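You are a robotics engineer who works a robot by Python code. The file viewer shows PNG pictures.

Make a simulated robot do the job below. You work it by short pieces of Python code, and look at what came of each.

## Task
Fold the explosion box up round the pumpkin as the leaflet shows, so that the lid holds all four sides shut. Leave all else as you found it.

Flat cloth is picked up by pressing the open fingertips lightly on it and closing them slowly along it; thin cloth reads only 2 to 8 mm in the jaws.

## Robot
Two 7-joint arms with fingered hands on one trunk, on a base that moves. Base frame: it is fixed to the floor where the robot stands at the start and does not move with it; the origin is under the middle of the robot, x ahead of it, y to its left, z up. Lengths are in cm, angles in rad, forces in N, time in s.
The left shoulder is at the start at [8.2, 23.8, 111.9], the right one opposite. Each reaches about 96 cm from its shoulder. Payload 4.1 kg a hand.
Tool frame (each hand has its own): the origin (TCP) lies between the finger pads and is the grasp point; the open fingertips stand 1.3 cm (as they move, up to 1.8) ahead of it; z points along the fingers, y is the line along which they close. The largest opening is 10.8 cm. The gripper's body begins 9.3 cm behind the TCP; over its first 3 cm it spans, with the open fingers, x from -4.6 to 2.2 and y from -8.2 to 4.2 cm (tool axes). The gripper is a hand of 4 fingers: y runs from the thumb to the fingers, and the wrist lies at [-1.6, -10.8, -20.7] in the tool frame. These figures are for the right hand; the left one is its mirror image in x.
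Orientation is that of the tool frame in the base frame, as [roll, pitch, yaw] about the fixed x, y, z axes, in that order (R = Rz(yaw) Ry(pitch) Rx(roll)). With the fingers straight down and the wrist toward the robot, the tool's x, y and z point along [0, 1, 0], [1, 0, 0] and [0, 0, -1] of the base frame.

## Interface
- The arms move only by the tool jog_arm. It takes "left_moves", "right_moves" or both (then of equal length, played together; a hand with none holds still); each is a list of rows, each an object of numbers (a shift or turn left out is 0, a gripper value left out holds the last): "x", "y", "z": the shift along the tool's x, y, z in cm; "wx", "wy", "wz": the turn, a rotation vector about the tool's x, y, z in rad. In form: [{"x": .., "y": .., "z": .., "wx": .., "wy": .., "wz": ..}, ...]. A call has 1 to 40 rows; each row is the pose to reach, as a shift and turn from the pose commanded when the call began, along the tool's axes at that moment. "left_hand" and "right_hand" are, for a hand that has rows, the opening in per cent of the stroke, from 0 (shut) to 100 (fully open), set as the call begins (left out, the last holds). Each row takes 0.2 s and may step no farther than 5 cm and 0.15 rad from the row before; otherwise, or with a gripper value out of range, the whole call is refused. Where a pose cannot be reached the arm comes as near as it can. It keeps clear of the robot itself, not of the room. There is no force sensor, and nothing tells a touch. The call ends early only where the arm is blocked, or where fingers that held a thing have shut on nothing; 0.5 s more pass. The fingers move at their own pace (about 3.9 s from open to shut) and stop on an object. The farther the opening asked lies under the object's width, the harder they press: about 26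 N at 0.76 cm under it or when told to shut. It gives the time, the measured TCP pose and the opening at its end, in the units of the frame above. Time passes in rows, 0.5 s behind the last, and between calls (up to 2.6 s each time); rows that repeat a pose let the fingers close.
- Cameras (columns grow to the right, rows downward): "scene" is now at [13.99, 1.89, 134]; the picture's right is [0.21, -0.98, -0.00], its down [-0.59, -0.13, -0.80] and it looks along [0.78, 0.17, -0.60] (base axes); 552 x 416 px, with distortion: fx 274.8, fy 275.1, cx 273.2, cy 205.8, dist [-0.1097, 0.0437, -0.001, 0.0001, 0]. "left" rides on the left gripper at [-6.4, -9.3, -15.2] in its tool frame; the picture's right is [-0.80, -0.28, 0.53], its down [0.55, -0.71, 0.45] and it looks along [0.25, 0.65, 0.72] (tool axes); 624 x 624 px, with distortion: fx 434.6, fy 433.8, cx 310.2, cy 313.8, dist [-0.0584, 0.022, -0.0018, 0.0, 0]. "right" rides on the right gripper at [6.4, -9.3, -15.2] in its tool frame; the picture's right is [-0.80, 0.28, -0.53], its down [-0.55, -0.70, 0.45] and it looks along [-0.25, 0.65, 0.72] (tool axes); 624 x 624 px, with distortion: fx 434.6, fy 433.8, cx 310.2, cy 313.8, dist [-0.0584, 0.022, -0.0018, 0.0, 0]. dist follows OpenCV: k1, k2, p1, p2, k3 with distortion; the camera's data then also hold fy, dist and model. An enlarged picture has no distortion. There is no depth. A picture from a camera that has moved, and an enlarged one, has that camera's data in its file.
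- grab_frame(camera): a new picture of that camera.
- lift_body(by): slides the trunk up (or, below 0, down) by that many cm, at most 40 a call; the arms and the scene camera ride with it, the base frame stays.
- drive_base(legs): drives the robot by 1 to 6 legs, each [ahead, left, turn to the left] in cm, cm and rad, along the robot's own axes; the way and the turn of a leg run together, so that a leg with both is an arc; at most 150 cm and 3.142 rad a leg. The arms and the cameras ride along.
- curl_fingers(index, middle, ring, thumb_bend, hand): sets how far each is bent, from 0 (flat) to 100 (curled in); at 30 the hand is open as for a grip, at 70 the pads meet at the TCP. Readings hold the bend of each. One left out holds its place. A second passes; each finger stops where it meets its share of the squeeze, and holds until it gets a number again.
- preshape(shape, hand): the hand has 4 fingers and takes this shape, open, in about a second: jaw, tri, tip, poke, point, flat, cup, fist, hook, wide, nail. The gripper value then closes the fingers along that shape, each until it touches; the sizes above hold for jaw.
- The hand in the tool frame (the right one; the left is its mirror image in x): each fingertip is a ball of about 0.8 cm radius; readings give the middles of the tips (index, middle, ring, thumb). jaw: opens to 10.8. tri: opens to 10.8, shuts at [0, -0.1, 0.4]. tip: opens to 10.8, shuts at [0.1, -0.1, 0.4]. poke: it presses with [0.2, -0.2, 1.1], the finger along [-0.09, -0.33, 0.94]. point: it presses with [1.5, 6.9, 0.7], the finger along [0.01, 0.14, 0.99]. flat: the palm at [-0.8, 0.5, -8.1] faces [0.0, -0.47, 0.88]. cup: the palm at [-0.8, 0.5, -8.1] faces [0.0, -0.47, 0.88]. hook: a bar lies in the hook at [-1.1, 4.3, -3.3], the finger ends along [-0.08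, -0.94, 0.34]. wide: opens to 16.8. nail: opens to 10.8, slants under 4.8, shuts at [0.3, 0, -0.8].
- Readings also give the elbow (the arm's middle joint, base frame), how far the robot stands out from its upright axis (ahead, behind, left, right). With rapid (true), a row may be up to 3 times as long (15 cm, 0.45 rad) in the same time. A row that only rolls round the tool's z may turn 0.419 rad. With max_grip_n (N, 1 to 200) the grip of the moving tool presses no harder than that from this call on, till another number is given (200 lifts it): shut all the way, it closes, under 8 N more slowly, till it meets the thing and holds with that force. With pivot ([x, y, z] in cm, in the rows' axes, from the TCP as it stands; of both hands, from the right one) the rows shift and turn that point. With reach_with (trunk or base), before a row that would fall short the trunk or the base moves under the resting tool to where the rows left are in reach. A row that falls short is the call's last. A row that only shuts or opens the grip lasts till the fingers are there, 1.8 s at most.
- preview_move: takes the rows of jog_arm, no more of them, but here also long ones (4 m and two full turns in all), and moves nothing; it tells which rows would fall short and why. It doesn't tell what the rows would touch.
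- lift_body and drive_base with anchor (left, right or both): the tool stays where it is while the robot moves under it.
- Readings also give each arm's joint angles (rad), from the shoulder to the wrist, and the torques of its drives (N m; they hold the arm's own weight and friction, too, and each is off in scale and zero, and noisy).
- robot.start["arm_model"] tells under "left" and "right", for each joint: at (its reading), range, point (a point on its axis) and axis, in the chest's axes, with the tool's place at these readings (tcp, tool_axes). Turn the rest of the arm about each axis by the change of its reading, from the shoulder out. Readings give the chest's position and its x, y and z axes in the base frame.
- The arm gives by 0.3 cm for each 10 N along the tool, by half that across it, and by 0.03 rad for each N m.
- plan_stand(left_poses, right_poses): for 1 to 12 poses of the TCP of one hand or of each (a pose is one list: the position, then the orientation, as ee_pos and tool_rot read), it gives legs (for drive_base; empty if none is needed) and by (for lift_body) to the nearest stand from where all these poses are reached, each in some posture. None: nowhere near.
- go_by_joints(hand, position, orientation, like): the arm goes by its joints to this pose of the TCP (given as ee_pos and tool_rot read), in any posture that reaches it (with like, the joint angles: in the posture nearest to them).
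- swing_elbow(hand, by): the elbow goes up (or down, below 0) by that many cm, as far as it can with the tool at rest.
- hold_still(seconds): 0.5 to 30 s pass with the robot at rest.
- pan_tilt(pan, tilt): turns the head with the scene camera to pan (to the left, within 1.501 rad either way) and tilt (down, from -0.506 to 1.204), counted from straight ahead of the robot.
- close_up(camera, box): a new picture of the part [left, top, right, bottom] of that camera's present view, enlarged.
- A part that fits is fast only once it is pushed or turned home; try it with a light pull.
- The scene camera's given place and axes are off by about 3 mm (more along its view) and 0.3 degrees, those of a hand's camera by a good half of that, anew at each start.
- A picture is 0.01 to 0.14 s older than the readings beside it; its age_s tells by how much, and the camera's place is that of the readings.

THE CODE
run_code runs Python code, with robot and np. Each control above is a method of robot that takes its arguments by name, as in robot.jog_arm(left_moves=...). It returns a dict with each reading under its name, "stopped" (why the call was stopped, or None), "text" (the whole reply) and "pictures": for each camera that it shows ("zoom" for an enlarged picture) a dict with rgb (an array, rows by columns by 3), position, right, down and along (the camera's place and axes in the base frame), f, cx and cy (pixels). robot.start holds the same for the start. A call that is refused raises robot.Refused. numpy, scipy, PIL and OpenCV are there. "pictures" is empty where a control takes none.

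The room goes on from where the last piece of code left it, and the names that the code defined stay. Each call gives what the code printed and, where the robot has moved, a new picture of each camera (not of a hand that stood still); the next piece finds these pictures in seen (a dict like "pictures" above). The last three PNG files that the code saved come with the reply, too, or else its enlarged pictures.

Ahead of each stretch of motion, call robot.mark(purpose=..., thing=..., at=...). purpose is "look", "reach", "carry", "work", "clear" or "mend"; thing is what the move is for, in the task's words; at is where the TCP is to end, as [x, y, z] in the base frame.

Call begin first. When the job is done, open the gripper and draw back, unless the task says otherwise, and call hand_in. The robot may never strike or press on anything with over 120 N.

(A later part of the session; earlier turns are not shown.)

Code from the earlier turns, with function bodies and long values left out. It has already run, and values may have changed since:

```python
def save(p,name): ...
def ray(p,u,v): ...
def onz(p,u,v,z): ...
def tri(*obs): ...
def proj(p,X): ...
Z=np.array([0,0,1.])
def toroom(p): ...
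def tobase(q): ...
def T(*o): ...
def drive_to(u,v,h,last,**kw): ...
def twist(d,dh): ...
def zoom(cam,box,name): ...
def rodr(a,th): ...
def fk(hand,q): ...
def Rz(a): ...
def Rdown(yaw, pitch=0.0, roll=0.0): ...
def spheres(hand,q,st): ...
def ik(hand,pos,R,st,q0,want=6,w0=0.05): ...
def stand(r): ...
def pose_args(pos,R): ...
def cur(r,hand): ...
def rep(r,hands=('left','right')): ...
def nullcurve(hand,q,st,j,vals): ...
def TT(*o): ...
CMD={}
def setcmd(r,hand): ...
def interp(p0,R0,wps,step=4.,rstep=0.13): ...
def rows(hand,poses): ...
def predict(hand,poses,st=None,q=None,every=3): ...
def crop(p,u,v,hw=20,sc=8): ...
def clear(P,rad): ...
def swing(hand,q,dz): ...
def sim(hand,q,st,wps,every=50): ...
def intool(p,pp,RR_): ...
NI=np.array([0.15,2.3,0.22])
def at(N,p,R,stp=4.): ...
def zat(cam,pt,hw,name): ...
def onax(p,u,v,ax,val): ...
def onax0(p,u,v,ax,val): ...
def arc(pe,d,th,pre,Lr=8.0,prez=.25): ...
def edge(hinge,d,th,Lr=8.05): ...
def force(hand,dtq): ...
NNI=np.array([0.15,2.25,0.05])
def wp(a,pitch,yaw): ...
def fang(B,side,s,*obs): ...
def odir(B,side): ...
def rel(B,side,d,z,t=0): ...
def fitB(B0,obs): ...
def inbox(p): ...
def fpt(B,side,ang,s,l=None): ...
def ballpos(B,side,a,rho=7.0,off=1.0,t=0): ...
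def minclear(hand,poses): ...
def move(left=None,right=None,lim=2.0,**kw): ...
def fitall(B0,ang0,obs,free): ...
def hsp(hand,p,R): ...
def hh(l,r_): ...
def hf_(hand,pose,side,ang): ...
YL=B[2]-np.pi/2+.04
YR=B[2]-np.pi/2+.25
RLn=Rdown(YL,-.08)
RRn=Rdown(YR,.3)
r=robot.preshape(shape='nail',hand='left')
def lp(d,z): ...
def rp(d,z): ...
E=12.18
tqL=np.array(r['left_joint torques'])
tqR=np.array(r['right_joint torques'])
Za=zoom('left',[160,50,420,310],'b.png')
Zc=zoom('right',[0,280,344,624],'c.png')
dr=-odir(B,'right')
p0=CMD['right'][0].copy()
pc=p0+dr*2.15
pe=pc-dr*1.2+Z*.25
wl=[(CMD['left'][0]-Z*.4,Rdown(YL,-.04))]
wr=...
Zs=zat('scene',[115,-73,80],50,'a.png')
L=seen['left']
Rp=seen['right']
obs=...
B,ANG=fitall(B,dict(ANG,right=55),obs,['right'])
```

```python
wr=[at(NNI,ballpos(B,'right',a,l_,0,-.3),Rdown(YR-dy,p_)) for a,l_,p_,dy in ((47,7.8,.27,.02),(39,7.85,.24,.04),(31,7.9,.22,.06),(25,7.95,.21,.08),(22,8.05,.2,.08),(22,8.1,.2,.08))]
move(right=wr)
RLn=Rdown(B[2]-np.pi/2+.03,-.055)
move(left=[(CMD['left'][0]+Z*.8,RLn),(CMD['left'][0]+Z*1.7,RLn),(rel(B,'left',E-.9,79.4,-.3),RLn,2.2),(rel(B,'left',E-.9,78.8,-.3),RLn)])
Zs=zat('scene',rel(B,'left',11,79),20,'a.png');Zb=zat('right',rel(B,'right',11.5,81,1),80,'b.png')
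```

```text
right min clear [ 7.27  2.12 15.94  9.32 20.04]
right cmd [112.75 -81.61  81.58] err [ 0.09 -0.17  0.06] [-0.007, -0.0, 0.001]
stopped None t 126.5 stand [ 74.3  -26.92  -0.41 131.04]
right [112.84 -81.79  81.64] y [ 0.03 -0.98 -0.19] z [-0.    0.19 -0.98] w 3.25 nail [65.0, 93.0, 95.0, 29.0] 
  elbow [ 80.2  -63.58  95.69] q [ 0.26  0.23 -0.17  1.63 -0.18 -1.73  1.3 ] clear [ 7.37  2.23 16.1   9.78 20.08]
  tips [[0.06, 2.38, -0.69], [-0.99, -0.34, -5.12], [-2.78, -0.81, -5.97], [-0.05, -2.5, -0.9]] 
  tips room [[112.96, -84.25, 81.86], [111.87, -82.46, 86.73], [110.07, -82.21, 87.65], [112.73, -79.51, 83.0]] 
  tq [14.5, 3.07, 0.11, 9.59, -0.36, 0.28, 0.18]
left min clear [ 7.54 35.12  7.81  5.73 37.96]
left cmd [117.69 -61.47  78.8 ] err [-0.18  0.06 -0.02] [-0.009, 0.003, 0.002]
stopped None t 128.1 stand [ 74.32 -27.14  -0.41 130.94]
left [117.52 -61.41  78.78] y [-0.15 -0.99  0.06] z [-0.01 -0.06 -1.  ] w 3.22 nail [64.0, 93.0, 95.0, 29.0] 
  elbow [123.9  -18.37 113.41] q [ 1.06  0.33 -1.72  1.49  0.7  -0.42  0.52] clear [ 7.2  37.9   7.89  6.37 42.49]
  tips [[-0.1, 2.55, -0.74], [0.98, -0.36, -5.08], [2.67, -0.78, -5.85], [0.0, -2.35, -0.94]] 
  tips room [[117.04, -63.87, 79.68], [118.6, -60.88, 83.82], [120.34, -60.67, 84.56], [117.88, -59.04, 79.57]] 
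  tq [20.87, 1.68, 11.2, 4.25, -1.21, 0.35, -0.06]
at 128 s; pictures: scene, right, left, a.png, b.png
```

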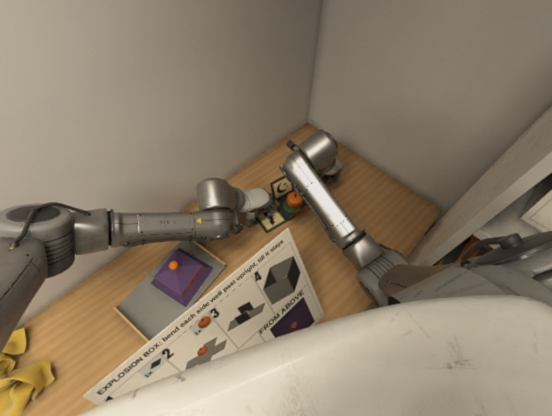

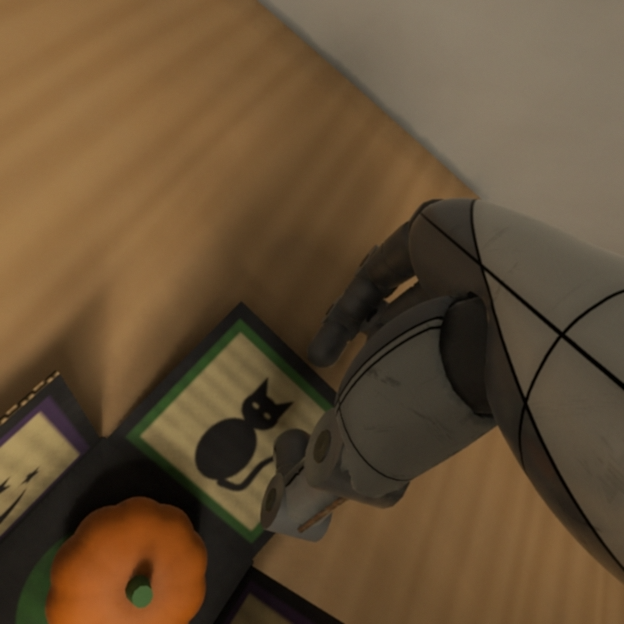

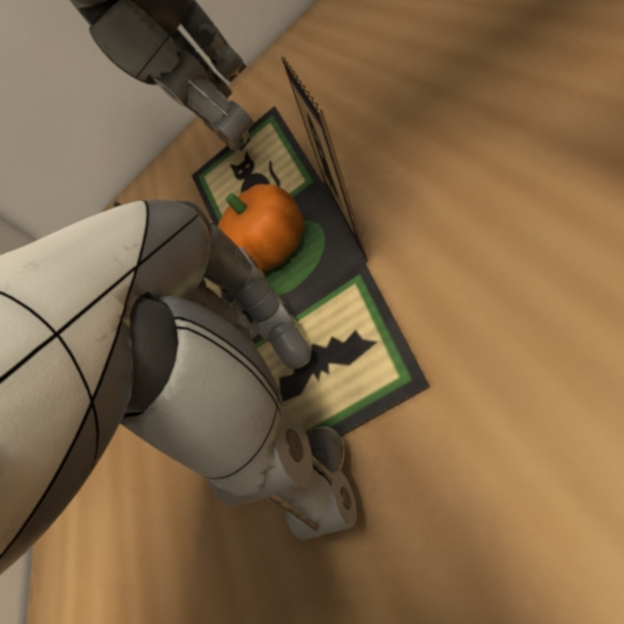

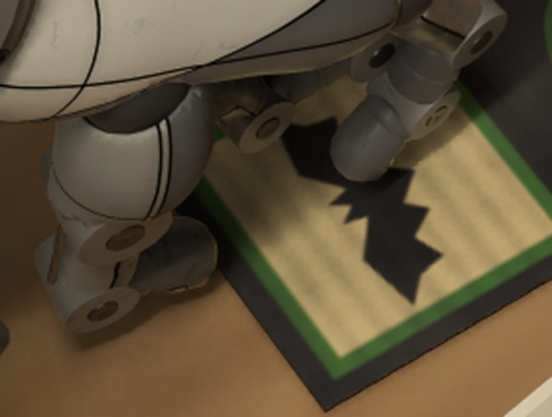

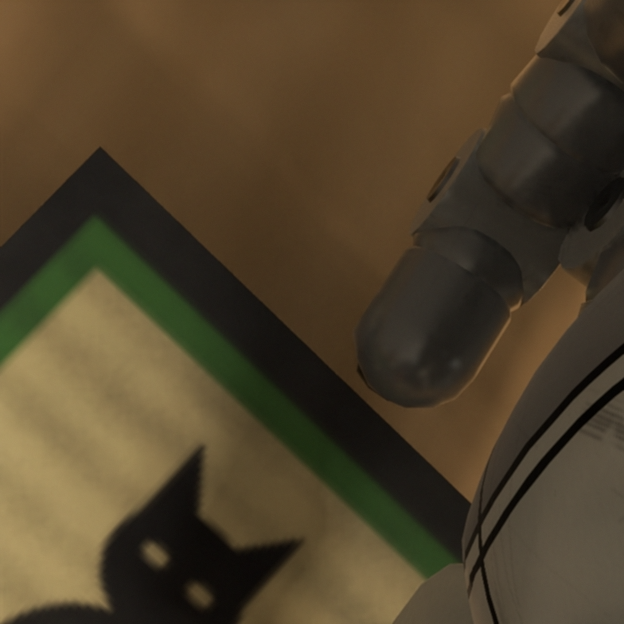

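```python
L=seen['left'];Rp=seen['right']
obs=[(L,430,385,'left',1,8),(L,367,260,'left',1,0),(L,274,107,'right',-1,8),(L,191,175,'right',1,8),(Zb,100,147,'right',1,8),(Rp,104,436,'right',1,0),(Rp,252,567,'right',-1,0),(Zs,326,411,'left',1,8)]
B,ANG=fitall(B,dict(ANG,right=20),obs,['right'])
print(inbox(T((L,191,175),(Zb,100,147))[0]),inbox(toroom(onz(Rp,104,436,78.03))))
for h_,i in(('left',3),('right',0)):
    p_,R_=cur(r,h_);print(h_,inbox(p_+R_@r[h_+'_fingertips'][i]))
```

```text
B [115.345, -71.986, -0.172] {'right': 22.5} off [-0.07  0.   -0.13  0.01 -0.   -0.    0.05  0.04  0.38  0.01 -0.03  0.01] res [-0.01  0.02 -0.07  0.04  0.03 -0.08  0.03  0.02  0.    0.   -0.05  0.16
  0.04 -0.16 -0.    0.  ]
[  4.06 -11.64   3.04] [ 4.26 -4.26  0.03]
left [ 0.28 13.19  1.57]
right [ -0.02 -12.39   3.81]
at 128 s; pictures: none, as the robot has not moved
```

```python
dl=-odir(B,'left');p0=CMD['left'][0].copy();p0[2]=78.2
pc=p0+dl*2.05;pe=pc-dl*1.3+Z*.15
wl=[(p0+Z*.2,RLn),(p0,RLn),(pc,RLn,.3)]+[(arc(pe,dl,np.radians(a),.9)+dl*s_,RLn) for a,s_ in ((0.3,.5),(2,.55),(5,.58),(10,.6),(16,.62),(24,.63),(32,.63),(40,.63),(48,.6),(56,.55))]
wr=[(CMD['right'][0]-Z*.38,CMD['right'][1])]
print([hh(x,wr[0])[0] for x in wl[-4:]],[hf_('left',x,'far',76) for x in wl[-8:]])
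robot.mark(purpose='work',thing='left side of the box',at=list(tobase(wl[-1][0])))
move(left=wl,right=wr)
print('FL',force('left',np.array(r['left_joint torques'])-tqL),'FR',force('right',np.array(r['right_joint torques'])-tqR))
Zs=zat('scene',[115,-71,80],50,'a.png')
```

```text
[np.float64(6.0), np.float64(5.0), np.float64(4.0), np.float64(3.0)] [np.float64(1.3), np.float64(1.4), np.float64(1.4), np.float64(1.5), np.float64(1.6), np.float64(2.0), np.float64(2.5), np.float64(3.0)]
left min clear [ 7.48 34.85  7.4   5.45 37.24]
right min clear [ 7.41  2.22 16.    8.96 20.03]
left cmd [116.78 -66.72  84.78] err [-0.05 -0.07  0.02] [-0.008, 0.002, -0.0]
right cmd [112.75 -81.61  81.2 ] err [ 0.1  -0.1  -0.32] [-0.005, 0.001, 0.004]
stopped None t 132.3 stand [ 74.31 -27.17  -0.41 130.93]
left [116.73 -66.79  84.8 ] y [-0.15 -0.99  0.06] z [-0.01 -0.06 -1.  ] w 3.08 nail [65.0, 93.0, 95.0, 28.0] 
  elbow [124.14 -23.06 117.19] q [ 1.2   0.26 -1.68  1.5   0.82 -0.48  0.54] clear [ 7.88 34.67  7.46 12.48 37.28]
  tips [[-0.1, 2.44, -0.67], [0.98, -0.36, -5.08], [2.67, -0.78, -5.85], [-0.04, -2.43, -0.94]] 
  tips room [[116.27, -69.14, 85.62], [117.81, -66.27, 89.85], [119.55, -66.06, 90.59], [117.07, -64.33, 85.58]] 
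  tq [22.17, 1.99, 12.19, 3.57, -1.17, 0.34, -0.07]
right [112.86 -81.71  80.88] y [ 0.03 -0.98 -0.19] z [-0.01  0.19 -0.98] w 3.28 nail [65.0, 93.0, 95.0, 29.0] 
  elbow [ 79.87 -63.24  95.73] q [ 0.26  0.22 -0.17  1.63 -0.18 -1.72  1.3 ] clear [ 7.41  2.12 16.2   9.15 20.04]
  tips [[0.02, 2.39, -0.69], [-0.99, -0.34, -5.12], [-2.78, -0.81, -5.97], [-0.05, -2.5, -0.9]] 
  tips room [[112.95, -84.19, 81.09], [111.89, -82.4, 85.97], [110.09, -82.15, 86.9], [112.74, -79.44, 82.25]] 
  tq [15.75, 4.33, 0.59, 10.07, -1.33, 0.43, 0.22]
FL [ 1.21 -0.57  0.22] FR [-0.91  0.67  0.79]
at 132 s; pictures: scene, right, left, a.png
```

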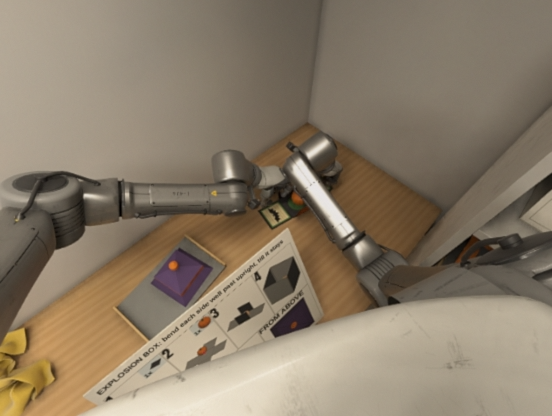

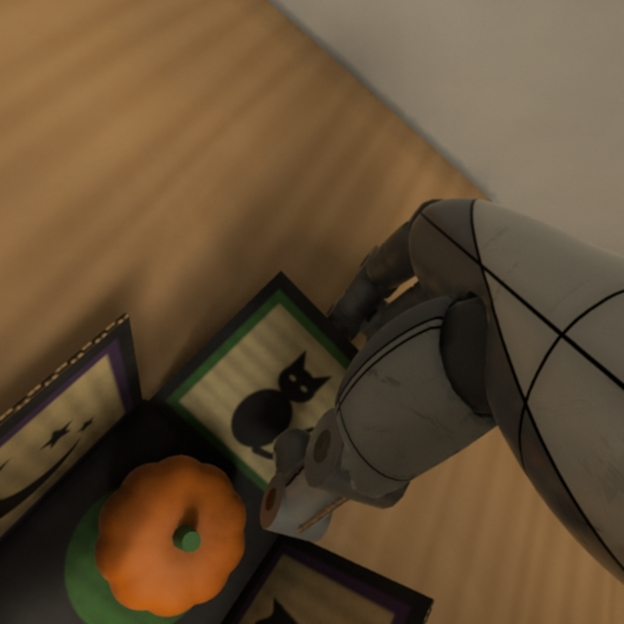

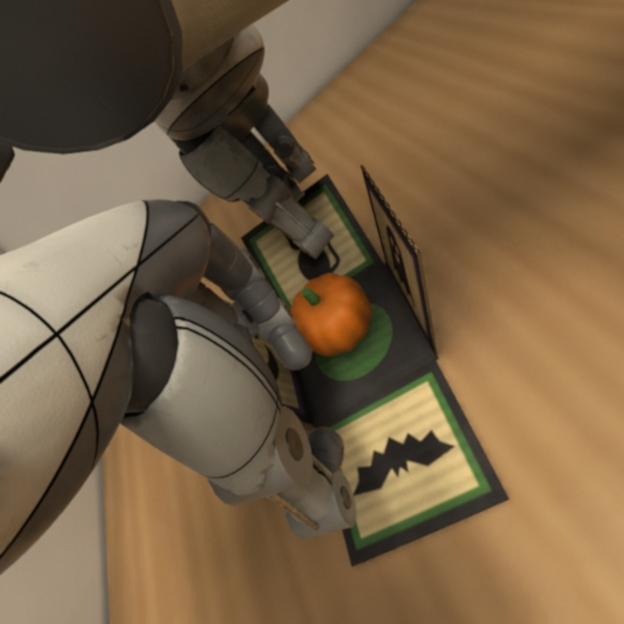

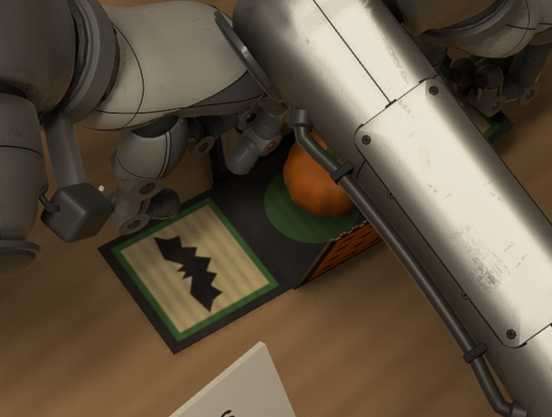

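```python
L=seen['left'];Rp=seen['right']
obs=[(L,509,499,'left',1,8),(L,353,567,'left',-1,8),(L,438,359,'left',1,0),(L,327,173,'right',-1,8),(L,241,238,'right',1,8),(Rp,281,270,'right',1,8),(Rp,145,399,'right',1,0),(Zs,174,355,'left',1,8),(Zs,97,250,'left',-1,8)]
B,ANG=fitall(B,dict(ANG,right=30),obs,['right'])
robot.mark(purpose='mend',thing='left side of the box, with a better backstop',at=list(tobase(rel(B,'left',11,78.2))))
RRb=CMD['right'][1];BI2=np.array([.05,2.38,-.72])
b0=inbox(CMD['right'][0]+RRb@BI2);print(b0)
RLn=Rdown(B[2]-np.pi/2+.03,-.055)
move(right=[at(BI2,rel(B,'right',-b0[1]+.3,79.8,b0[0]),RRb),at(BI2,rel(B,'right',12.9,80,0),RRb,1.5),at(BI2,rel(B,'right',12.9,81.77,0),RRb),at(BI2,rel(B,'right',12.25,81.77,0),RRb)],
     left=[(rel(B,'left',E-.9,81.5,-.1),RLn,3),(rel(B,'left',E-.9,78.8,-.1),RLn,1.5)],lim=1.2)
Zs=zat('scene',rel(B,'right',12,81),14,'a.png');Zb=zat('right',rel(B,'right',11.5,81,1),80,'b.png')
```

```text
B [114.932, -73.958, -0.194] {'right': 34.2} off [-0.05  0.13  0.03  0.09 -0.17  0.   -0.05  0.04 -0.04] res [ 0.03  0.04  0.04 -0.04 -0.08 -0.    0.02  0.03 -0.02 -0.03 -0.02 -0.03
  0.02  0.05 -0.02  0.02  0.02 -0.02]
[ -0.07 -10.34   3.43]
left min clear [ 7.68 35.97  7.27  6.05 39.13]
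right min clear [ 7.48  0.8  16.06  7.33 17.5 ]
Traceback (most recent call last):
  File "code95", line 9, in <module>
    move(right=[at(BI2,rel(B,'right',-b0[1]+.3,79.8,b0[0]),RRb),at(BI2,rel(B,'right',12.9,80,0),RRb,1.5),at(BI2,rel(B,'right',12.9,81.77,0),RRb),at(BI2,rel(B,'right',12.25,81.77,0),RRb)],
    ~~~~^^^^^^^^^^^^^^^^^^^^^^^^^^^^^^^^^^^^^^^^^^^^^^^^^^^^^^^^^^^^^^^^^^^^^^^^^^^^^^^^^^^^^^^^^^^^^^^^^^^^^^^^^^^^^^^^^^^^^^^^^^^^^^^^^^^^^^^^^^^^^^^^^^^^^^^^^^^^^^^^^^^^^^^^^^^^^^^^^^^
  File "code80", line 16, in move
    assert m[[0,1,2,4]].min()>lim,'too near'
           ^^^^^^^^^^^^^^^^^^^^^^
AssertionError: too near
at 132 s; pictures: none, as the robot has not moved
```

```python
RRb=Rdown(-1.76,.2)
move(right=[at(BI2,rel(B,'right',-b0[1]+.3,79.8,b0[0]),Rdown(-1.66,.2)),at(BI2,rel(B,'right',12.9,80,0),RRb,1.5),at(BI2,rel(B,'right',12.9,81.77,0),RRb),at(BI2,rel(B,'right',12.25,81.77,0),RRb)],
     left=[(rel(B,'left',E-.9,81.5,-.1),RLn,3),(rel(B,'left',E-.9,78.8,-.1),RLn,1.5)],lim=1.5)
Zs=zat('scene',rel(B,'right',12,81),14,'a.png');Zb=zat('right',rel(B,'right',11.5,81,1),80,'b.png')
```

```text
left min clear [ 7.68 35.97  7.27  6.05 39.13]
right min clear [ 6.65  2.91 14.58  7.33 17.8 ]
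left cmd [117.2  -62.91  78.8 ] err [-0.3  -0.14 -0.07] [-0.007, 0.004, 0.002]
right cmd [112.99 -83.54  81.54] err [ 0.05 -0.14  0.03] [-0.001, -0.003, 0.003]
stopped None t 133.8 stand [ 74.47 -27.1   -0.41 130.88]
left [116.9  -63.05  78.73] y [-0.16 -0.99  0.06] z [-0.01 -0.06 -1.  ] w 3.08 nail [65.0, 93.0, 95.0, 28.0] 
  elbow [123.04 -19.93 113.18] q [ 1.07  0.29 -1.71  1.45  0.74 -0.42  0.49] clear [ 7.5  36.99  8.28  6.36 40.96]
  tips [[-0.1, 2.44, -0.67], [0.98, -0.36, -5.08], [2.67, -0.78, -5.85], [-0.04, -2.43, -0.94]] 
  tips room [[116.42, -65.4, 79.55], [117.99, -62.54, 83.77], [119.74, -62.35, 84.51], [117.26, -60.59, 79.52]] 
  tq [21.32, 1.86, 11.1, 4.34, -1.13, 0.5, -0.11]
right [113.03 -83.68  81.57] y [-0.18 -0.96 -0.2 ] z [ 0.04  0.19 -0.98] w 3.28 nail [65.0, 93.0, 95.0, 29.0] 
  elbow [ 82.27 -63.66  96.02] q [ 0.31  0.2  -0.11  1.55 -0.21 -1.78  1.45] clear [ 7.57  3.03 14.74  9.58 18.44]
  tips [[0.02, 2.39, -0.69], [-0.99, -0.34, -5.12], [-2.78, -0.81, -5.97], [-0.05, -2.5, -0.9]] 
  tips room [[112.59, -86.12, 81.77], [111.92, -84.17, 86.65], [110.21, -83.55, 87.57], [113.4, -81.44, 82.95]] 
  tq [17.04, 4.27, 1.38, 9.62, -1.23, 0.21, 0.17]
at 134 s; pictures: scene, right, left, a.png, b.png
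```

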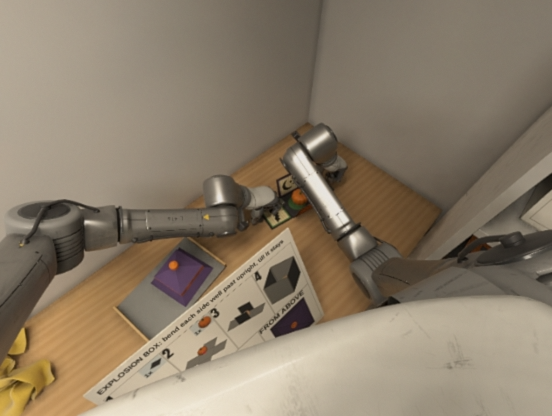

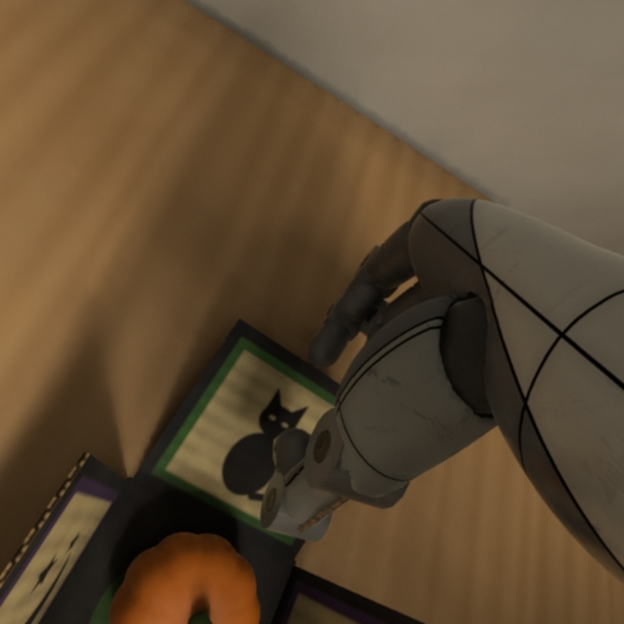

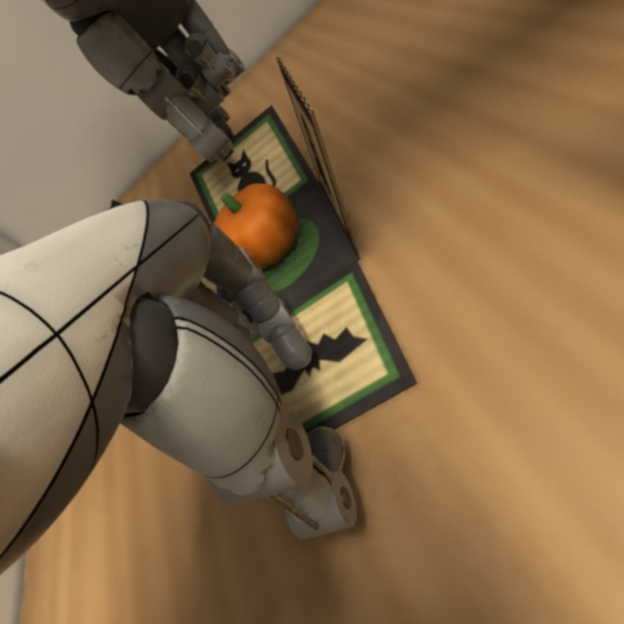

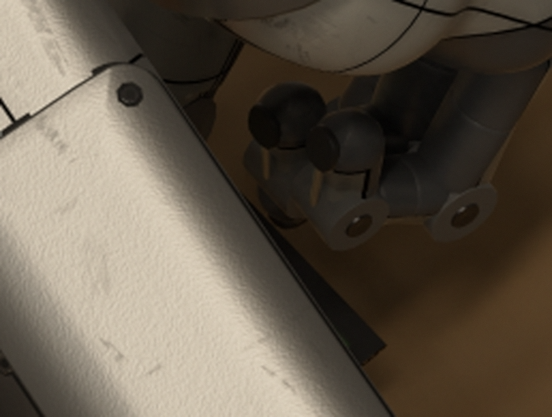

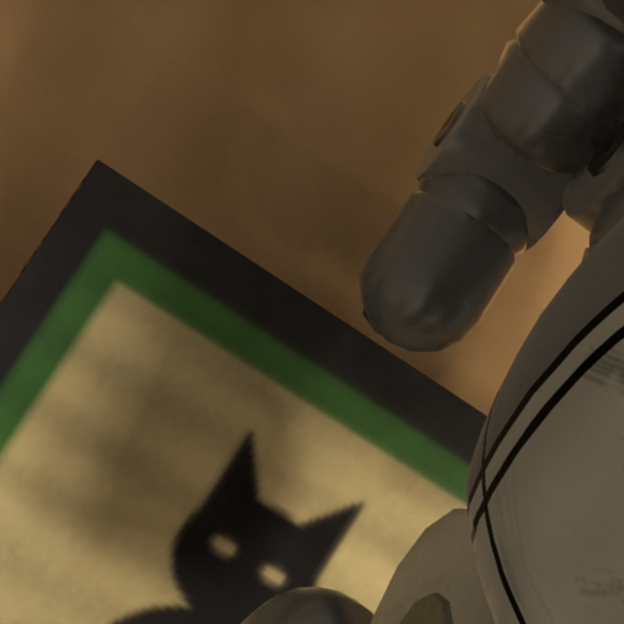

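```python
L=seen['left'];Rp=seen['right']
obs=[(L,417,382,'left',1,8),(L,359,259,'left',1,0),(L,271,105,'right',-1,8),(L,189,173,'right',1,8),(Zb,98,159,'right',1,8),(Rp,132,476,'right',1,0),(Rp,295,566,'right',-1,0),(Zs,386,347,'right',-1,8)]
B,ANG=fitall(B,dict(ANG,right=22),obs,['right'])
ball=T((Zb,420,292),(Zs,285,190));print('ball',inbox(ball[0]),ball[1],proj(Zs,tobase([112.59,-86.12,81.77])),proj(Zb,tobase([112.59,-86.12,81.77])))
# edge line = intersection of the two planes through the cameras
def plane(p,a,b):
    o,d1=ray(p,*a);_,d2=ray(p,*b);n=np.cross(d1,d2);n/=np.linalg.norm(n);return toroom(n),toroom(n)@toroom(o)
n1,c1=plane(Zb,(98,159),(485,414));n2,c2=plane(Zs,(386,347),(265,216));t_=odir(B,'far')
print('edge',inbox(np.linalg.solve(np.array([n1,n2,t_]),[c1,c2,t_@ball[0]])))
im=Zs['rgb'].astype(float);save((255*(im/255)**.5).astype(np.uint8),'a.png')
for h_,i in(('left',3),('right',0)):
    p_,R_=cur(r,h_);print(h_,inbox(p_+R_@r[h_+'_fingertips'][i]))
```

```text
B [114.923, -73.924, -0.195] {'right': 22.8} off [-0.04 -0.04 -0.08  0.05  0.   -0.01  0.01 -0.    0.28 -0.02  0.04 -0.03] res [-0.01  0.03 -0.05  0.03  0.04 -0.04  0.02 -0.01  0.    0.   -0.03  0.16
  0.02 -0.16  0.   -0.  ]
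ball [  0.21 -12.12   3.68] [0.03, 0.03] [[301.5  185.18]] [[440.93 277.75]]
edge [  0.21 -11.47   3.34]
left [-0.28 13.53  1.52]
right [  0.08 -12.42   3.77]
at 134 s; pictures: a.png
```

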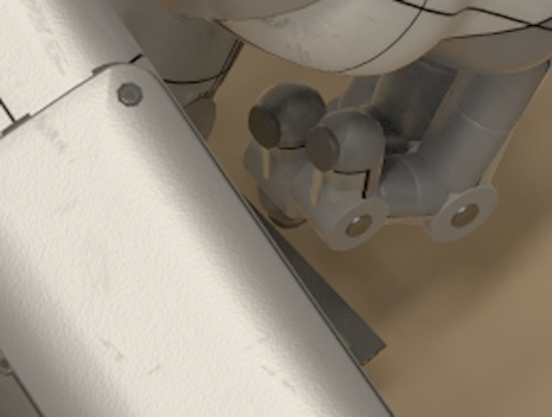

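```python
dl=-odir(B,'left');p0=CMD['left'][0].copy()+odir(B,'far')*.15;p0[2]=78.2
pc=p0+dl*2.7;pe=pc-dl*1.3+Z*.15
wl=[(p0+Z*.2,RLn),(p0+dl*.2,RLn),(pc,RLn,.32)]+[(arc(pe,dl,np.radians(a),.9)+dl*s_,RLn) for a,s_ in ((0.3,.5),(2,.55),(5,.58),(10,.6),(16,.62),(24,.63),(32,.63),(40,.63),(48,.6),(56,.55))]
wr=[(CMD['right'][0]+Z*.1,CMD['right'][1])]
print([hh(x,wr[0])[0] for x in wl[-4:]],[hf_('left',x,'far',76) for x in wl[-8:]])
robot.mark(purpose='work',thing='left side of the box',at=list(tobase(wl[-1][0])))
move(left=wl,right=wr)
print('FL',force('left',np.array(r['left_joint torques'])-tqL),'FR',force('right',np.array(r['right_joint torques'])-tqR))
Zs=zat('scene',[115,-72,80],50,'a.png')
```

```text
[np.float64(5.3), np.float64(5.0), np.float64(4.7), np.float64(4.1)] [np.float64(1.4), np.float64(1.5), np.float64(1.6), np.float64(1.7), np.float64(1.8), np.float64(2.2), np.float64(2.7), np.float64(3.2)]
left min clear [ 7.58 33.59  8.21  5.45 35.13]
right min clear [ 7.5   3.1  14.58  9.39 18.44]
left cmd [116.19 -68.8   84.78] err [-0.09 -0.13  0.57] [-0.011, 0.005, -0.002]
right cmd [112.99 -83.54  81.64] err [ 0.03 -0.2   0.16] [-0.005, -0.004, 0.0]
stopped None t 138.2 stand [ 74.34 -27.13  -0.41 131.02]
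left [116.11 -68.94  85.35] y [-0.16 -0.98  0.07] z [-0.01 -0.07 -1.  ] w 2.57 nail [66.0, 93.0, 95.0, 33.0] 
  elbow [123.27 -25.47 118.01] q [ 1.24  0.21 -1.7   1.44  0.89 -0.46  0.52] clear [ 7.34 33.33  8.18 12.99 35.07]
  tips [[-0.1, 2.44, -0.67], [0.98, -0.36, -5.08], [2.77, -0.81, -5.95], [-0.24, -0.98, -1.4]] 
  tips room [[115.62, -71.28, 86.18], [117.2, -68.41, 90.39], [119.05, -68.21, 91.22], [116.05, -67.84, 86.68]] 
  tq [17.15, 2.83, 8.06, 2.03, -0.77, -0.62, -0.23]
right [113.02 -83.73  81.8 ] y [-0.18 -0.96 -0.19] z [ 0.04  0.19 -0.98] w 2.86 nail [71.0, 93.0, 95.0, 29.0] 
  elbow [ 82.33 -63.8   96.48] q [ 0.31  0.2  -0.11  1.55 -0.21 -1.78  1.45] clear [ 7.77  2.9  14.77 10.07 18.24]
  tips [[0.15, 1.78, -0.88], [-0.88, -0.41, -5.13], [-2.78, -0.81, -5.97], [-0.05, -2.5, -0.9]] 
  tips room [[112.81, -85.64, 82.32], [112.02, -84.15, 86.91], [110.19, -83.57, 87.8], [113.39, -81.49, 83.17]] 
  tq [14.64, 0.74, -0.82, 9.52, 0.63, -0.27, 0.04]
FL [  2.34  -3.24 -11.14] FR [-1.13  8.4  -1.99]
at 139 s; pictures: scene, left, a.png
```

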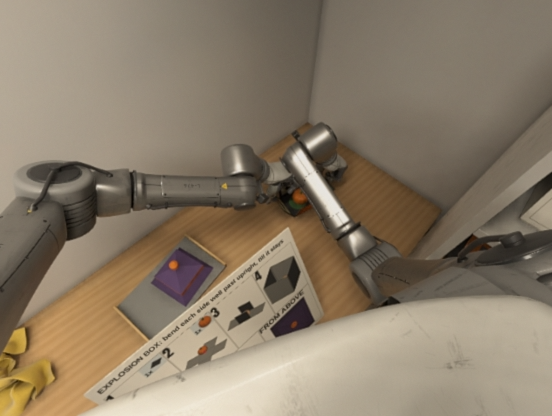

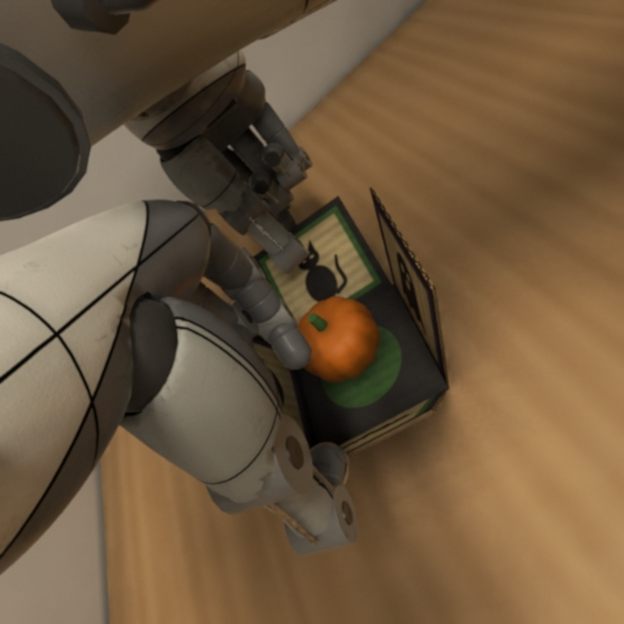

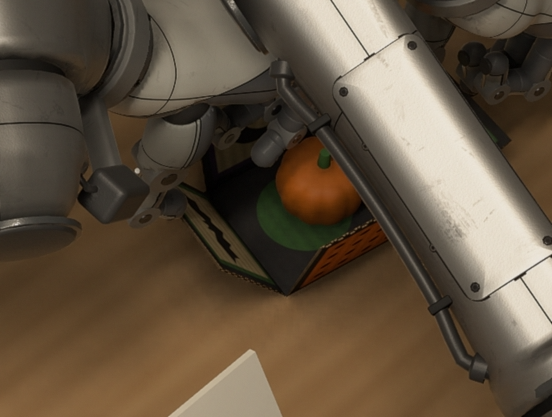

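```python
robot.mark(purpose='reach',thing='left side of the box, from behind',at=list(tobase(rel(B,'left',11,80.5))))
p0=CMD['left'][0].copy();BTL=np.array([0,-2.42,-.9]);YL=B[2]-np.pi/2+.08
move(left=[(p0+Z*.25-dl*.25,RLn),(p0+Z*.5-dl*.6,RLn),(p0+Z*.7-dl*1.1,RLn),(p0+Z*.9-dl*2,RLn),at(BTL,rel(B,'left',13.7,85,-1.2),Rdown(YL,-.1),2.2),at(BTL,rel(B,'left',13.7,83.5,-1.2),Rdown(YL,-.1),2.2)],
     right=[(CMD['right'][0]+odir(B,'right')*.3-Z*.08,RRb,.1)])
Zs=zat('scene',[115,-72,80],50,'a.png')
```

```text
left min clear [ 7.66 33.72  6.59  9.94 35.37]
right min clear [ 7.59  2.95 14.6   9.31 18.15]
left cmd [118.46 -63.2   82.85] err [-0.12  0.06  0.12] [-0.009, 0.002, 0.002]
right cmd [112.93 -83.83  81.56] err [ 0.04 -0.09 -0.04] [0.002, -0.002, 0.003]
stopped None t 142.1 stand [ 74.46 -27.17  -0.41 130.95]
left [118.34 -63.13  82.97] y [-0.11 -0.99  0.11] z [-0.01 -0.11 -0.99] w 3.14 nail [66.0, 93.0, 95.0, 29.0] 
  elbow [124.49 -18.43 114.34] q [ 1.08  0.35 -1.64  1.55  0.67 -0.47  0.57] clear [ 8.53 37.65  7.13 10.43 41.27]
  tips [[-0.1, 2.44, -0.67], [0.98, -0.36, -5.08], [2.77, -0.81, -5.95], [0.15, -2.5, -0.9]] 
  tips room [[117.98, -65.46, 83.9], [119.42, -62.34, 87.98], [121.26, -62.0, 88.79], [118.78, -60.58, 83.59]] 
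  tq [20.57, 2.33, 11.87, 4.93, -1.32, 0.36, -0.04]
right [112.97 -83.92  81.52] y [-0.18 -0.96 -0.2 ] z [ 0.04  0.2  -0.98] w 3.3 nail [66.0, 93.0, 95.0, 29.0] 
  elbow [ 82.51 -63.64  96.43] q [ 0.31  0.2  -0.11  1.55 -0.21 -1.78  1.44] clear [ 7.74  2.9  14.74  9.71 18.18]
  tips [[0.06, 2.39, -0.8], [-0.88, -0.41, -5.13], [-2.78, -0.81, -5.97], [-0.05, -2.5, -0.9]] 
  tips room [[112.57, -86.39, 81.82], [111.98, -84.38, 86.63], [110.15, -83.81, 87.53], [113.34, -81.68, 82.9]] 
  tq [17.06, 4.36, 0.64, 9.85, -1.31, 0.31, 0.12]
at 142 s; pictures: scene, left, a.png
```

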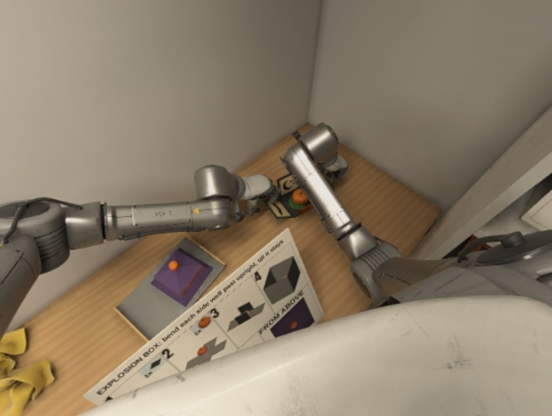

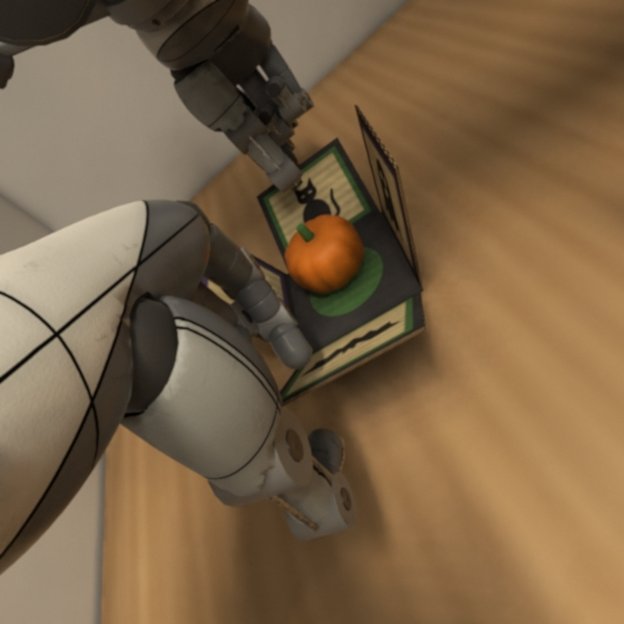

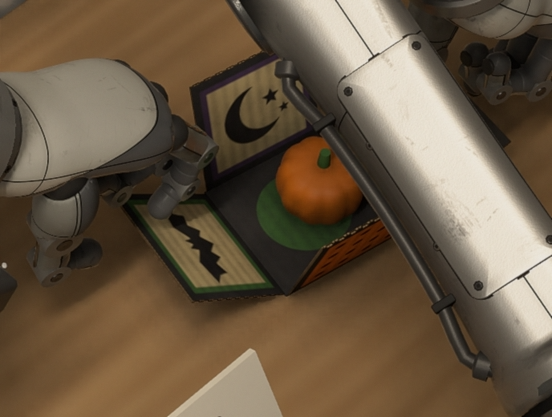

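```python
L=seen['left'];Rp=robot.grab_frame(camera='right')['pictures']['right'];save(Rp,'a.png')
obs=[(L,425,328,'left',1,8),(L,422,291,'left',1,0),(L,337,138,'right',-1,8),(L,257,197,'right',1,8),(L,356,106,'near',1,8),(L,397,167,'near',-1,8),(Zs,193,302,'left',1,8),(Zs,122,205,'left',-1,8),(Zs,287,296,'left',1,0),(Zs,190,87,'far',1,8),(Zs,326,247,'near',-1,8),(Zs,510,142,'right',-1,8)]
B,ANG=fitall(B,dict(ANG,left=40),obs,['left','right','near','far'])
print('stem',inbox(T((L,301,227),(Zs,325,151))[0]))
YL=B[2]-np.pi/2+.15;TL=-1.5
a0=ANG['left']
wl=[at(BTL,ballpos(B,'left',a0,6.9,1,TL)+odir(B,'left')*2,Rdown(YL,-.1))]+[at(BTL,ballpos(B,'left',a,6.9,1,TL),Rdown(YL,p_)) for a,p_ in ((a0,-.1),(55,-.1),(66,-.13),(77,-.16),(88,-.2),(98,-.24),(107,-.28),(115,-.31),(121,-.33),(126,-.35),(130,-.35),(133,-.35),(136,-.35))]
print([hh(x,CMD['right']) for x in wl[-7:]],[hf_('left',x,'far',76) for x in wl])
predict('left',interp(*CMD['left'],wl),every=5)
print(robot.preview_move(left_moves=rows('left',interp(*CMD['left'],wl)))['text'])
```

```text
B [114.824, -74.354, -0.19] {'left': 36.2, 'right': 24.0, 'near': 73.2, 'far': 72.0} off [-0.07  0.08 -0.29  0.07 -0.08 -0.67] res [ 0.09  0.   -0.01 -0.05 -0.01 -0.   -0.02  0.   -0.06 -0.02 -0.01  0.05
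  0.15  0.15 -0.36 -0.34  0.16  0.04 -0.    0.01 -0.02  0.11  0.07  0.01]
stem [ 0.14 -0.92  4.74]
[(np.float64(1.4), (np.int64(3), np.int64(17))), (np.float64(0.7), (np.int64(3), np.int64(17))), (np.float64(0.2), (np.int64(3), np.int64(17))), (np.float64(-0.1), (np.int64(3), np.int64(17))), (np.float64(-0.3), (np.int64(3), np.int64(17))), (np.float64(-0.4), (np.int64(3), np.int64(17))), (np.float64(-0.5), (np.int64(3), np.int64(17)))] [np.float64(2.0), np.float64(0.4), np.float64(0.3), np.float64(1.1), np.float64(1.7), np.float64(2.1), np.float64(2.3), np.float64(2.3), np.float64(2.1), np.float64(2.0), np.float64(1.8), np.float64(1.6), np.float64(1.4), np.float64(1.2)]
4 [117.44 -70.73  84.05] err 0.01 el [121.22 -24.25 112.92] q [ 1.08  0.18 -1.58  1.35  0.66 -0.47  0.61] cl [ 8.15 33.14 10.28 10.9 ]
9 [116.44 -75.91  84.41] err 0.01 el [117.56 -26.2  109.56] q [ 0.99  0.07 -1.49  1.17  0.52 -0.32  0.58] cl [ 7.27 31.25 13.94 10.42]
13 [116.15 -77.45  83.55] err 0.01 el [116.11 -27.71 109.16] q [ 0.98  0.01 -1.49  1.08  0.53 -0.26  0.57] cl [ 6.42 30.59 14.26  9.43]
every row is in reach
left fingertips at the last pose, as now bent (base frame): [[140.5, 2.8, 85.2], [139.1, 6.9, 88.3], [140.2, 8.4, 89.0], [138.1, 6.8, 83.6]]
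at 142 s; pictures: scene, a.png
```

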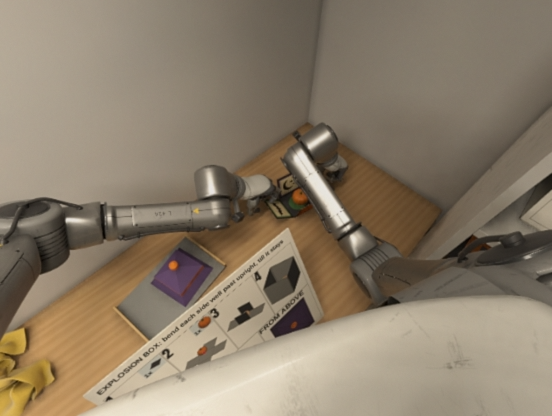

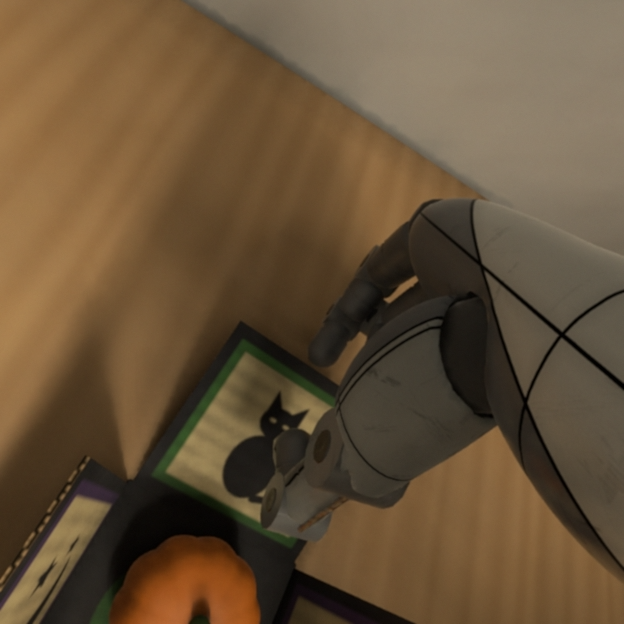

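```python
Y0=B[2]-np.pi/2;TL=-1.3
wl=[at(BTL,ballpos(B,'left',a0,6.9,1,-.9)+odir(B,'left')*2,Rdown(Y0+.1,-.1)),at(BTL,ballpos(B,'left',a0,6.9,1,-1.),Rdown(Y0+.1,-.1))]+[at(BTL,ballpos(B,'left',a,6.9,1,TL),Rdown(Y0+y_,p_)) for a,p_,y_ in ((46,-.1,.1),(56,-.1,.1),(66,-.13,.14),(77,-.17,.2),(88,-.22,.27),(98,-.27,.33),(107,-.31,.37),(115,-.35,.4),(121,-.38,.4),(126,-.4,.4),(130,-.4,.4),(133,-.4,.4),(135.5,-.4,.4))]
wr=[(CMD['right'][0]+odir(B,'near')*1.0,RRb)]
print([hh(x,wr[0])[0] for x in wl[-7:]],[hf_('left',x,'far',74) for x in wl],hf_('right',wr[0],'near',73))
predict('left',interp(*CMD['left'],wl),every=5);print(minclear('right',interp(*CMD['right'],wr)))
```

```text
[np.float64(2.6), np.float64(2.2), np.float64(2.0), np.float64(1.9), np.float64(1.6), np.float64(1.5), np.float64(1.5)] [np.float64(2.5), np.float64(0.9), np.float64(0.6), np.float64(0.9), np.float64(1.4), np.float64(2.0), np.float64(2.3), np.float64(2.2), np.float64(2.1), np.float64(2.0), np.float64(2.0), np.float64(2.0), np.float64(1.9), np.float64(1.7), np.float64(1.6)] 3.1
4 [117.44 -69.5   83.37] err 0.01 el [121.69 -23.84 113.33] q [ 1.09  0.19 -1.61  1.37  0.68 -0.48  0.6 ] cl [ 8.32 33.57  9.81 10.34]
9 [117.02 -75.14  84.71] err 0.0 el [113.79 -24.34 104.65] q [ 0.81  0.03 -1.32  1.22  0.11 -0.53  0.84] cl [ 2.74 28.36 16.63 10.6 ]
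14 [116.6  -77.31  83.71] err 0.01 el [111.22 -26.08 103.72] q [ 0.77 -0.05 -1.28  1.09  0.01 -0.43  0.84] cl [ 0.56 27.39 17.13  9.3 ]
[ 7.75  2.74 15.61  9.32 18.33]
at 142 s; pictures: none, as the robot has not moved
```

```python
def mk(ym,pm,TL):
    w=[at(BTL,ballpos(B,'left',a0,6.9,1,-.9)+odir(B,'left')*2,Rdown(Y0+.08,-.1)),at(BTL,ballpos(B,'left',a0,6.9,1,TL+.2),Rdown(Y0+.08,-.1))]
    for a,f in ((46,0),(56,0),(66,.1),(77,.25),(88,.45),(98,.65),(107,.8),(115,.92),(121,1),(126,1),(130,1),(133,1),(135.5,1)):
        w.append(at(BTL,ballpos(B,'left',a,6.9,1,TL),Rdown(Y0+.08+(ym-.08)*f,-.1+(pm+.1)*f)))
    return w
for ym,pm,TL,tr in ((.25,-.3,-1.6,1.5),(.28,-.2,-1.6,1.5),(.33,-.15,-1.6,1.7),(.2,-.35,-1.6,1.8)):
    wl=mk(ym,pm,TL);wr=[(CMD['right'][0]+odir(B,'near')*tr,RRb)]
    print(ym,pm,min(hh(x,wr[0])[0] for x in wl),min(hf_('left',x,'far',74) for x in wl),minclear('left',interp(*CMD['left'],wl)),minclear('right',interp(*CMD['right'],wr))[1])
```

```text
0.25 -0.3 1.4 0.4 [ 5.48 29.33  8.6   7.76 29.18] 2.6623197802340517
0.28 -0.2 1.4 0.4 [ 6.79 28.82  8.6   7.76 28.36] 2.6623197802340517
0.33 -0.15 1.6 0.4 [ 6.33 28.28  8.6   7.76 27.99] 2.638326144006763
0.2 -0.35 1.3 0.4 [ 5.36 30.07  8.6   7.76 29.53] 2.6276628615235467
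at 142 s; pictures: none, as the robot has not moved
```

```python
wl=mk(.31,-.18,-1.5);wr=[(CMD['right'][0]+odir(B,'near')*1.7,RRb,.9)]
robot.mark(purpose='work',thing='left side of the box',at=list(tobase(wl[-1][0])))
move(left=wl,right=wr)
print('FL',force('left',np.array(r['left_joint torques'])-[21,-1,9.5,4,-1.3,.5,-.1]),'FR',force('right',np.array(r['right_joint torques'])-tqR))
Zs=zat('scene',[115,-73,81],40,'a.png');Za=zoom('left',[220,230,520,530],'b.png')
```

```text
left min clear [ 6.45 28.4   8.6   7.76 28.25]
right min clear [ 7.73  2.64 15.47  9.31 18.31]
left cmd [116.56 -77.35  83.15] err [-0.01  0.68  0.49] [-0.007, -0.001, -0.001]
right cmd [111.26 -83.51  81.56] err [ 0.2   0.12 -0.16] [0.002, -0.002, 0.003]
stopped None t 145.2 stand [ 74.47 -27.23  -0.41 130.97]
left [116.55 -76.67  83.64] y [ 0.12 -0.98  0.19] z [ 0.02 -0.18 -0.98] w 3.16 nail [66.0, 93.0, 95.0, 31.0] 
  elbow [116.29 -28.74 110.38] q [ 1.03 -0.   -1.49  1.14  0.49 -0.54  0.75] clear [ 6.2  28.48 15.08 10.89 29.03]
  tips [[-0.1, 2.44, -0.67], [0.98, -0.36, -5.08], [2.77, -0.81, -5.95], [0.01, -2.33, -0.95]] 
  tips room [[116.72, -78.94, 84.75], [117.37, -75.27, 88.57], [119.08, -74.45, 89.34], [116.27, -74.22, 84.14]] 
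  tq [19.86, -1.41, 10.62, 5.48, -1.4, 0.47, -0.01]
right [111.46 -83.39  81.4 ] y [-0.18 -0.96 -0.2 ] z [ 0.04  0.2  -0.98] w 3.25 nail [65.0, 93.0, 95.0, 30.0] 
  elbow [ 81.   -63.06  95.57] q [ 0.27  0.2  -0.1   1.6  -0.22 -1.79  1.43] clear [ 7.7   2.67 16.33  9.6  18.48]
  tips [[0.06, 2.39, -0.8], [-0.88, -0.41, -5.13], [-2.78, -0.81, -5.97], [-0.03, -2.39, -0.9]] 
  tips room [[111.05, -85.86, 81.7], [110.47, -83.85, 86.51], [108.64, -83.28, 87.41], [111.83, -81.26, 82.76]] 
  tq [15.38, 3.65, 0.91, 9.08, -1.2, 0.42, 0.14]
FL [-2.07  5.87  5.14] FR [-0.75  0.17 -1.34]
at 145 s; pictures: scene, right, left, a.png, b.png
```

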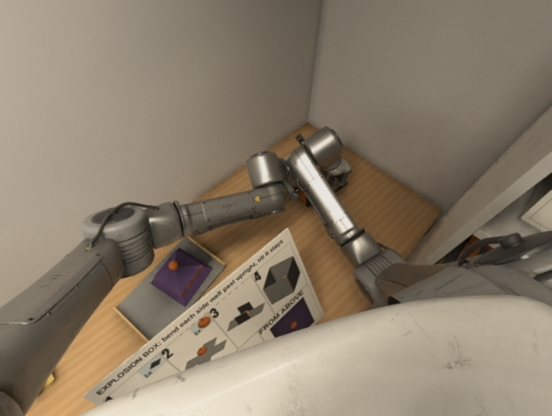

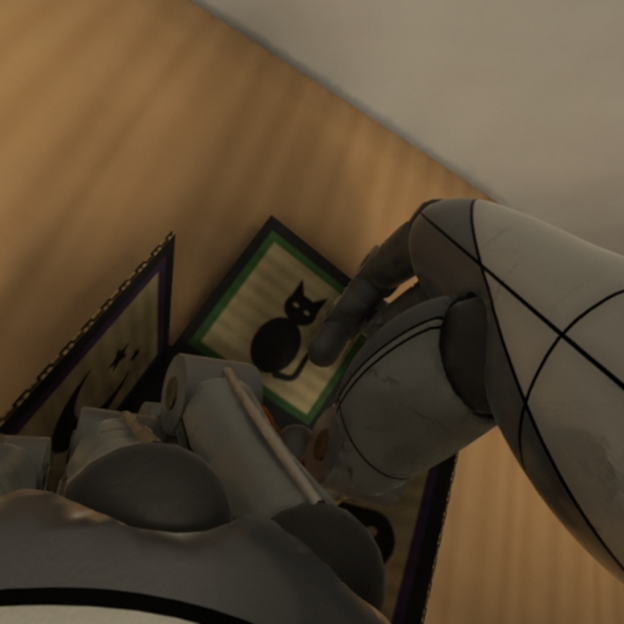

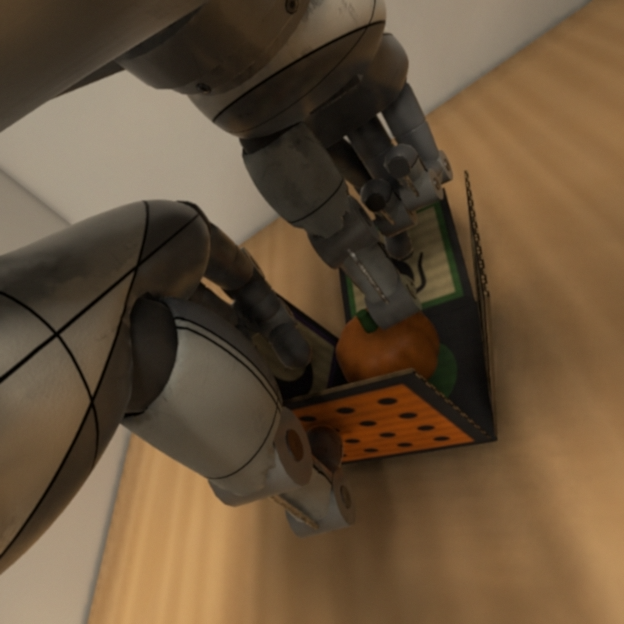

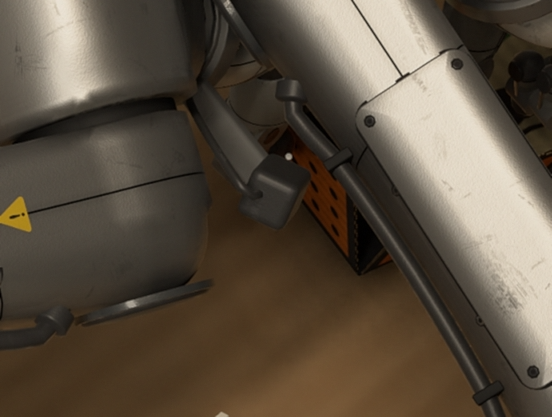

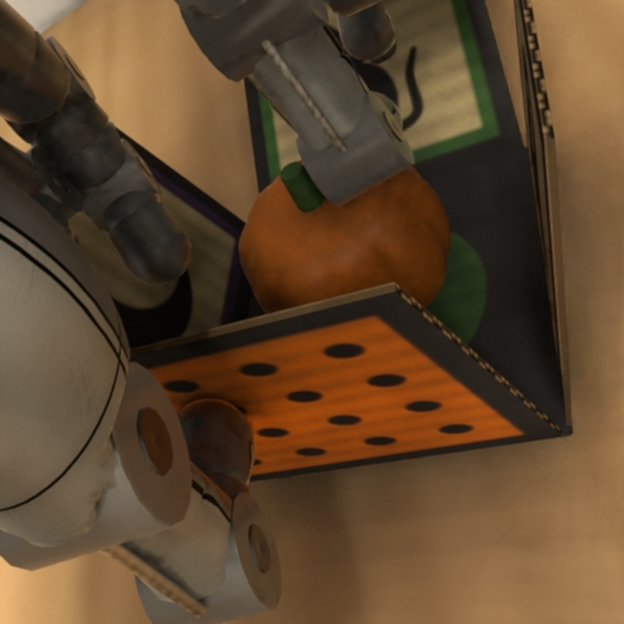

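```python
L=seen['left'];Rp=seen['right'];print(r['text'][:300])
obs=[(Za,397,286,'left',1,8),(Za,572,434,'left',1,0),(L,466,171,'near',1,8),(Za,551,135,'near',-1,8),(Rp,272,215,'right',1,8),(Rp,170,347,'right',1,0),(Rp,175,233,'far',-1,8),(Zs,360,275,'left',1,0)]
B,ANG=fitall(B,dict(ANG,left=108),obs,['left','right','near','far'])
for h_,i in(('left',3),('right',0),('right',3)):
    p_,R_=cur(r,h_);print(h_,inbox(p_+R_@r[h_+'_fingertips'][i]))
print('stem',inbox(toroom(onz(Za,293,173,82.7))))
```

```text
t: 145.2
left_ee_pos: [139.4, 5.46, 83.64]
left_tool_rot: [2.955, 0.0, 0.74]
left_width: 3.16
left_shape: nail
left_bend: [66.0, 93.0, 95.0, 31.0]
left_fingertips: [[-0.1, 2.44, -0.67], [0.98, -0.36, -5.08], [2.77, -0.81, -5.95], [0.01, -2.33, -0.95]]
left_joint angles: [1.028, -0.003, -1.494, 1.138
B [113.908, -79.674, -0.244] {'left': 78.7, 'right': 11.6, 'near': 73.4, 'far': 75.8} off [-0.21  0.13  1.18 -0.15 -0.05  0.1   0.11  0.1   0.65  0.25 -0.19  0.2 ] res [-0.02  0.    0.01 -0.25 -0.01  0.01  0.05  0.32 -0.02 -0.02  0.14 -0.19
 -0.13  0.22  0.    0.03]
left [0.97 5.86 6.14]
right [-1.27 -6.69  3.7 ]
right [-1.64 -2.04  4.76]
stem [ 0.23 -1.42  4.7 ]
at 145 s; pictures: none, as the robot has not moved
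```

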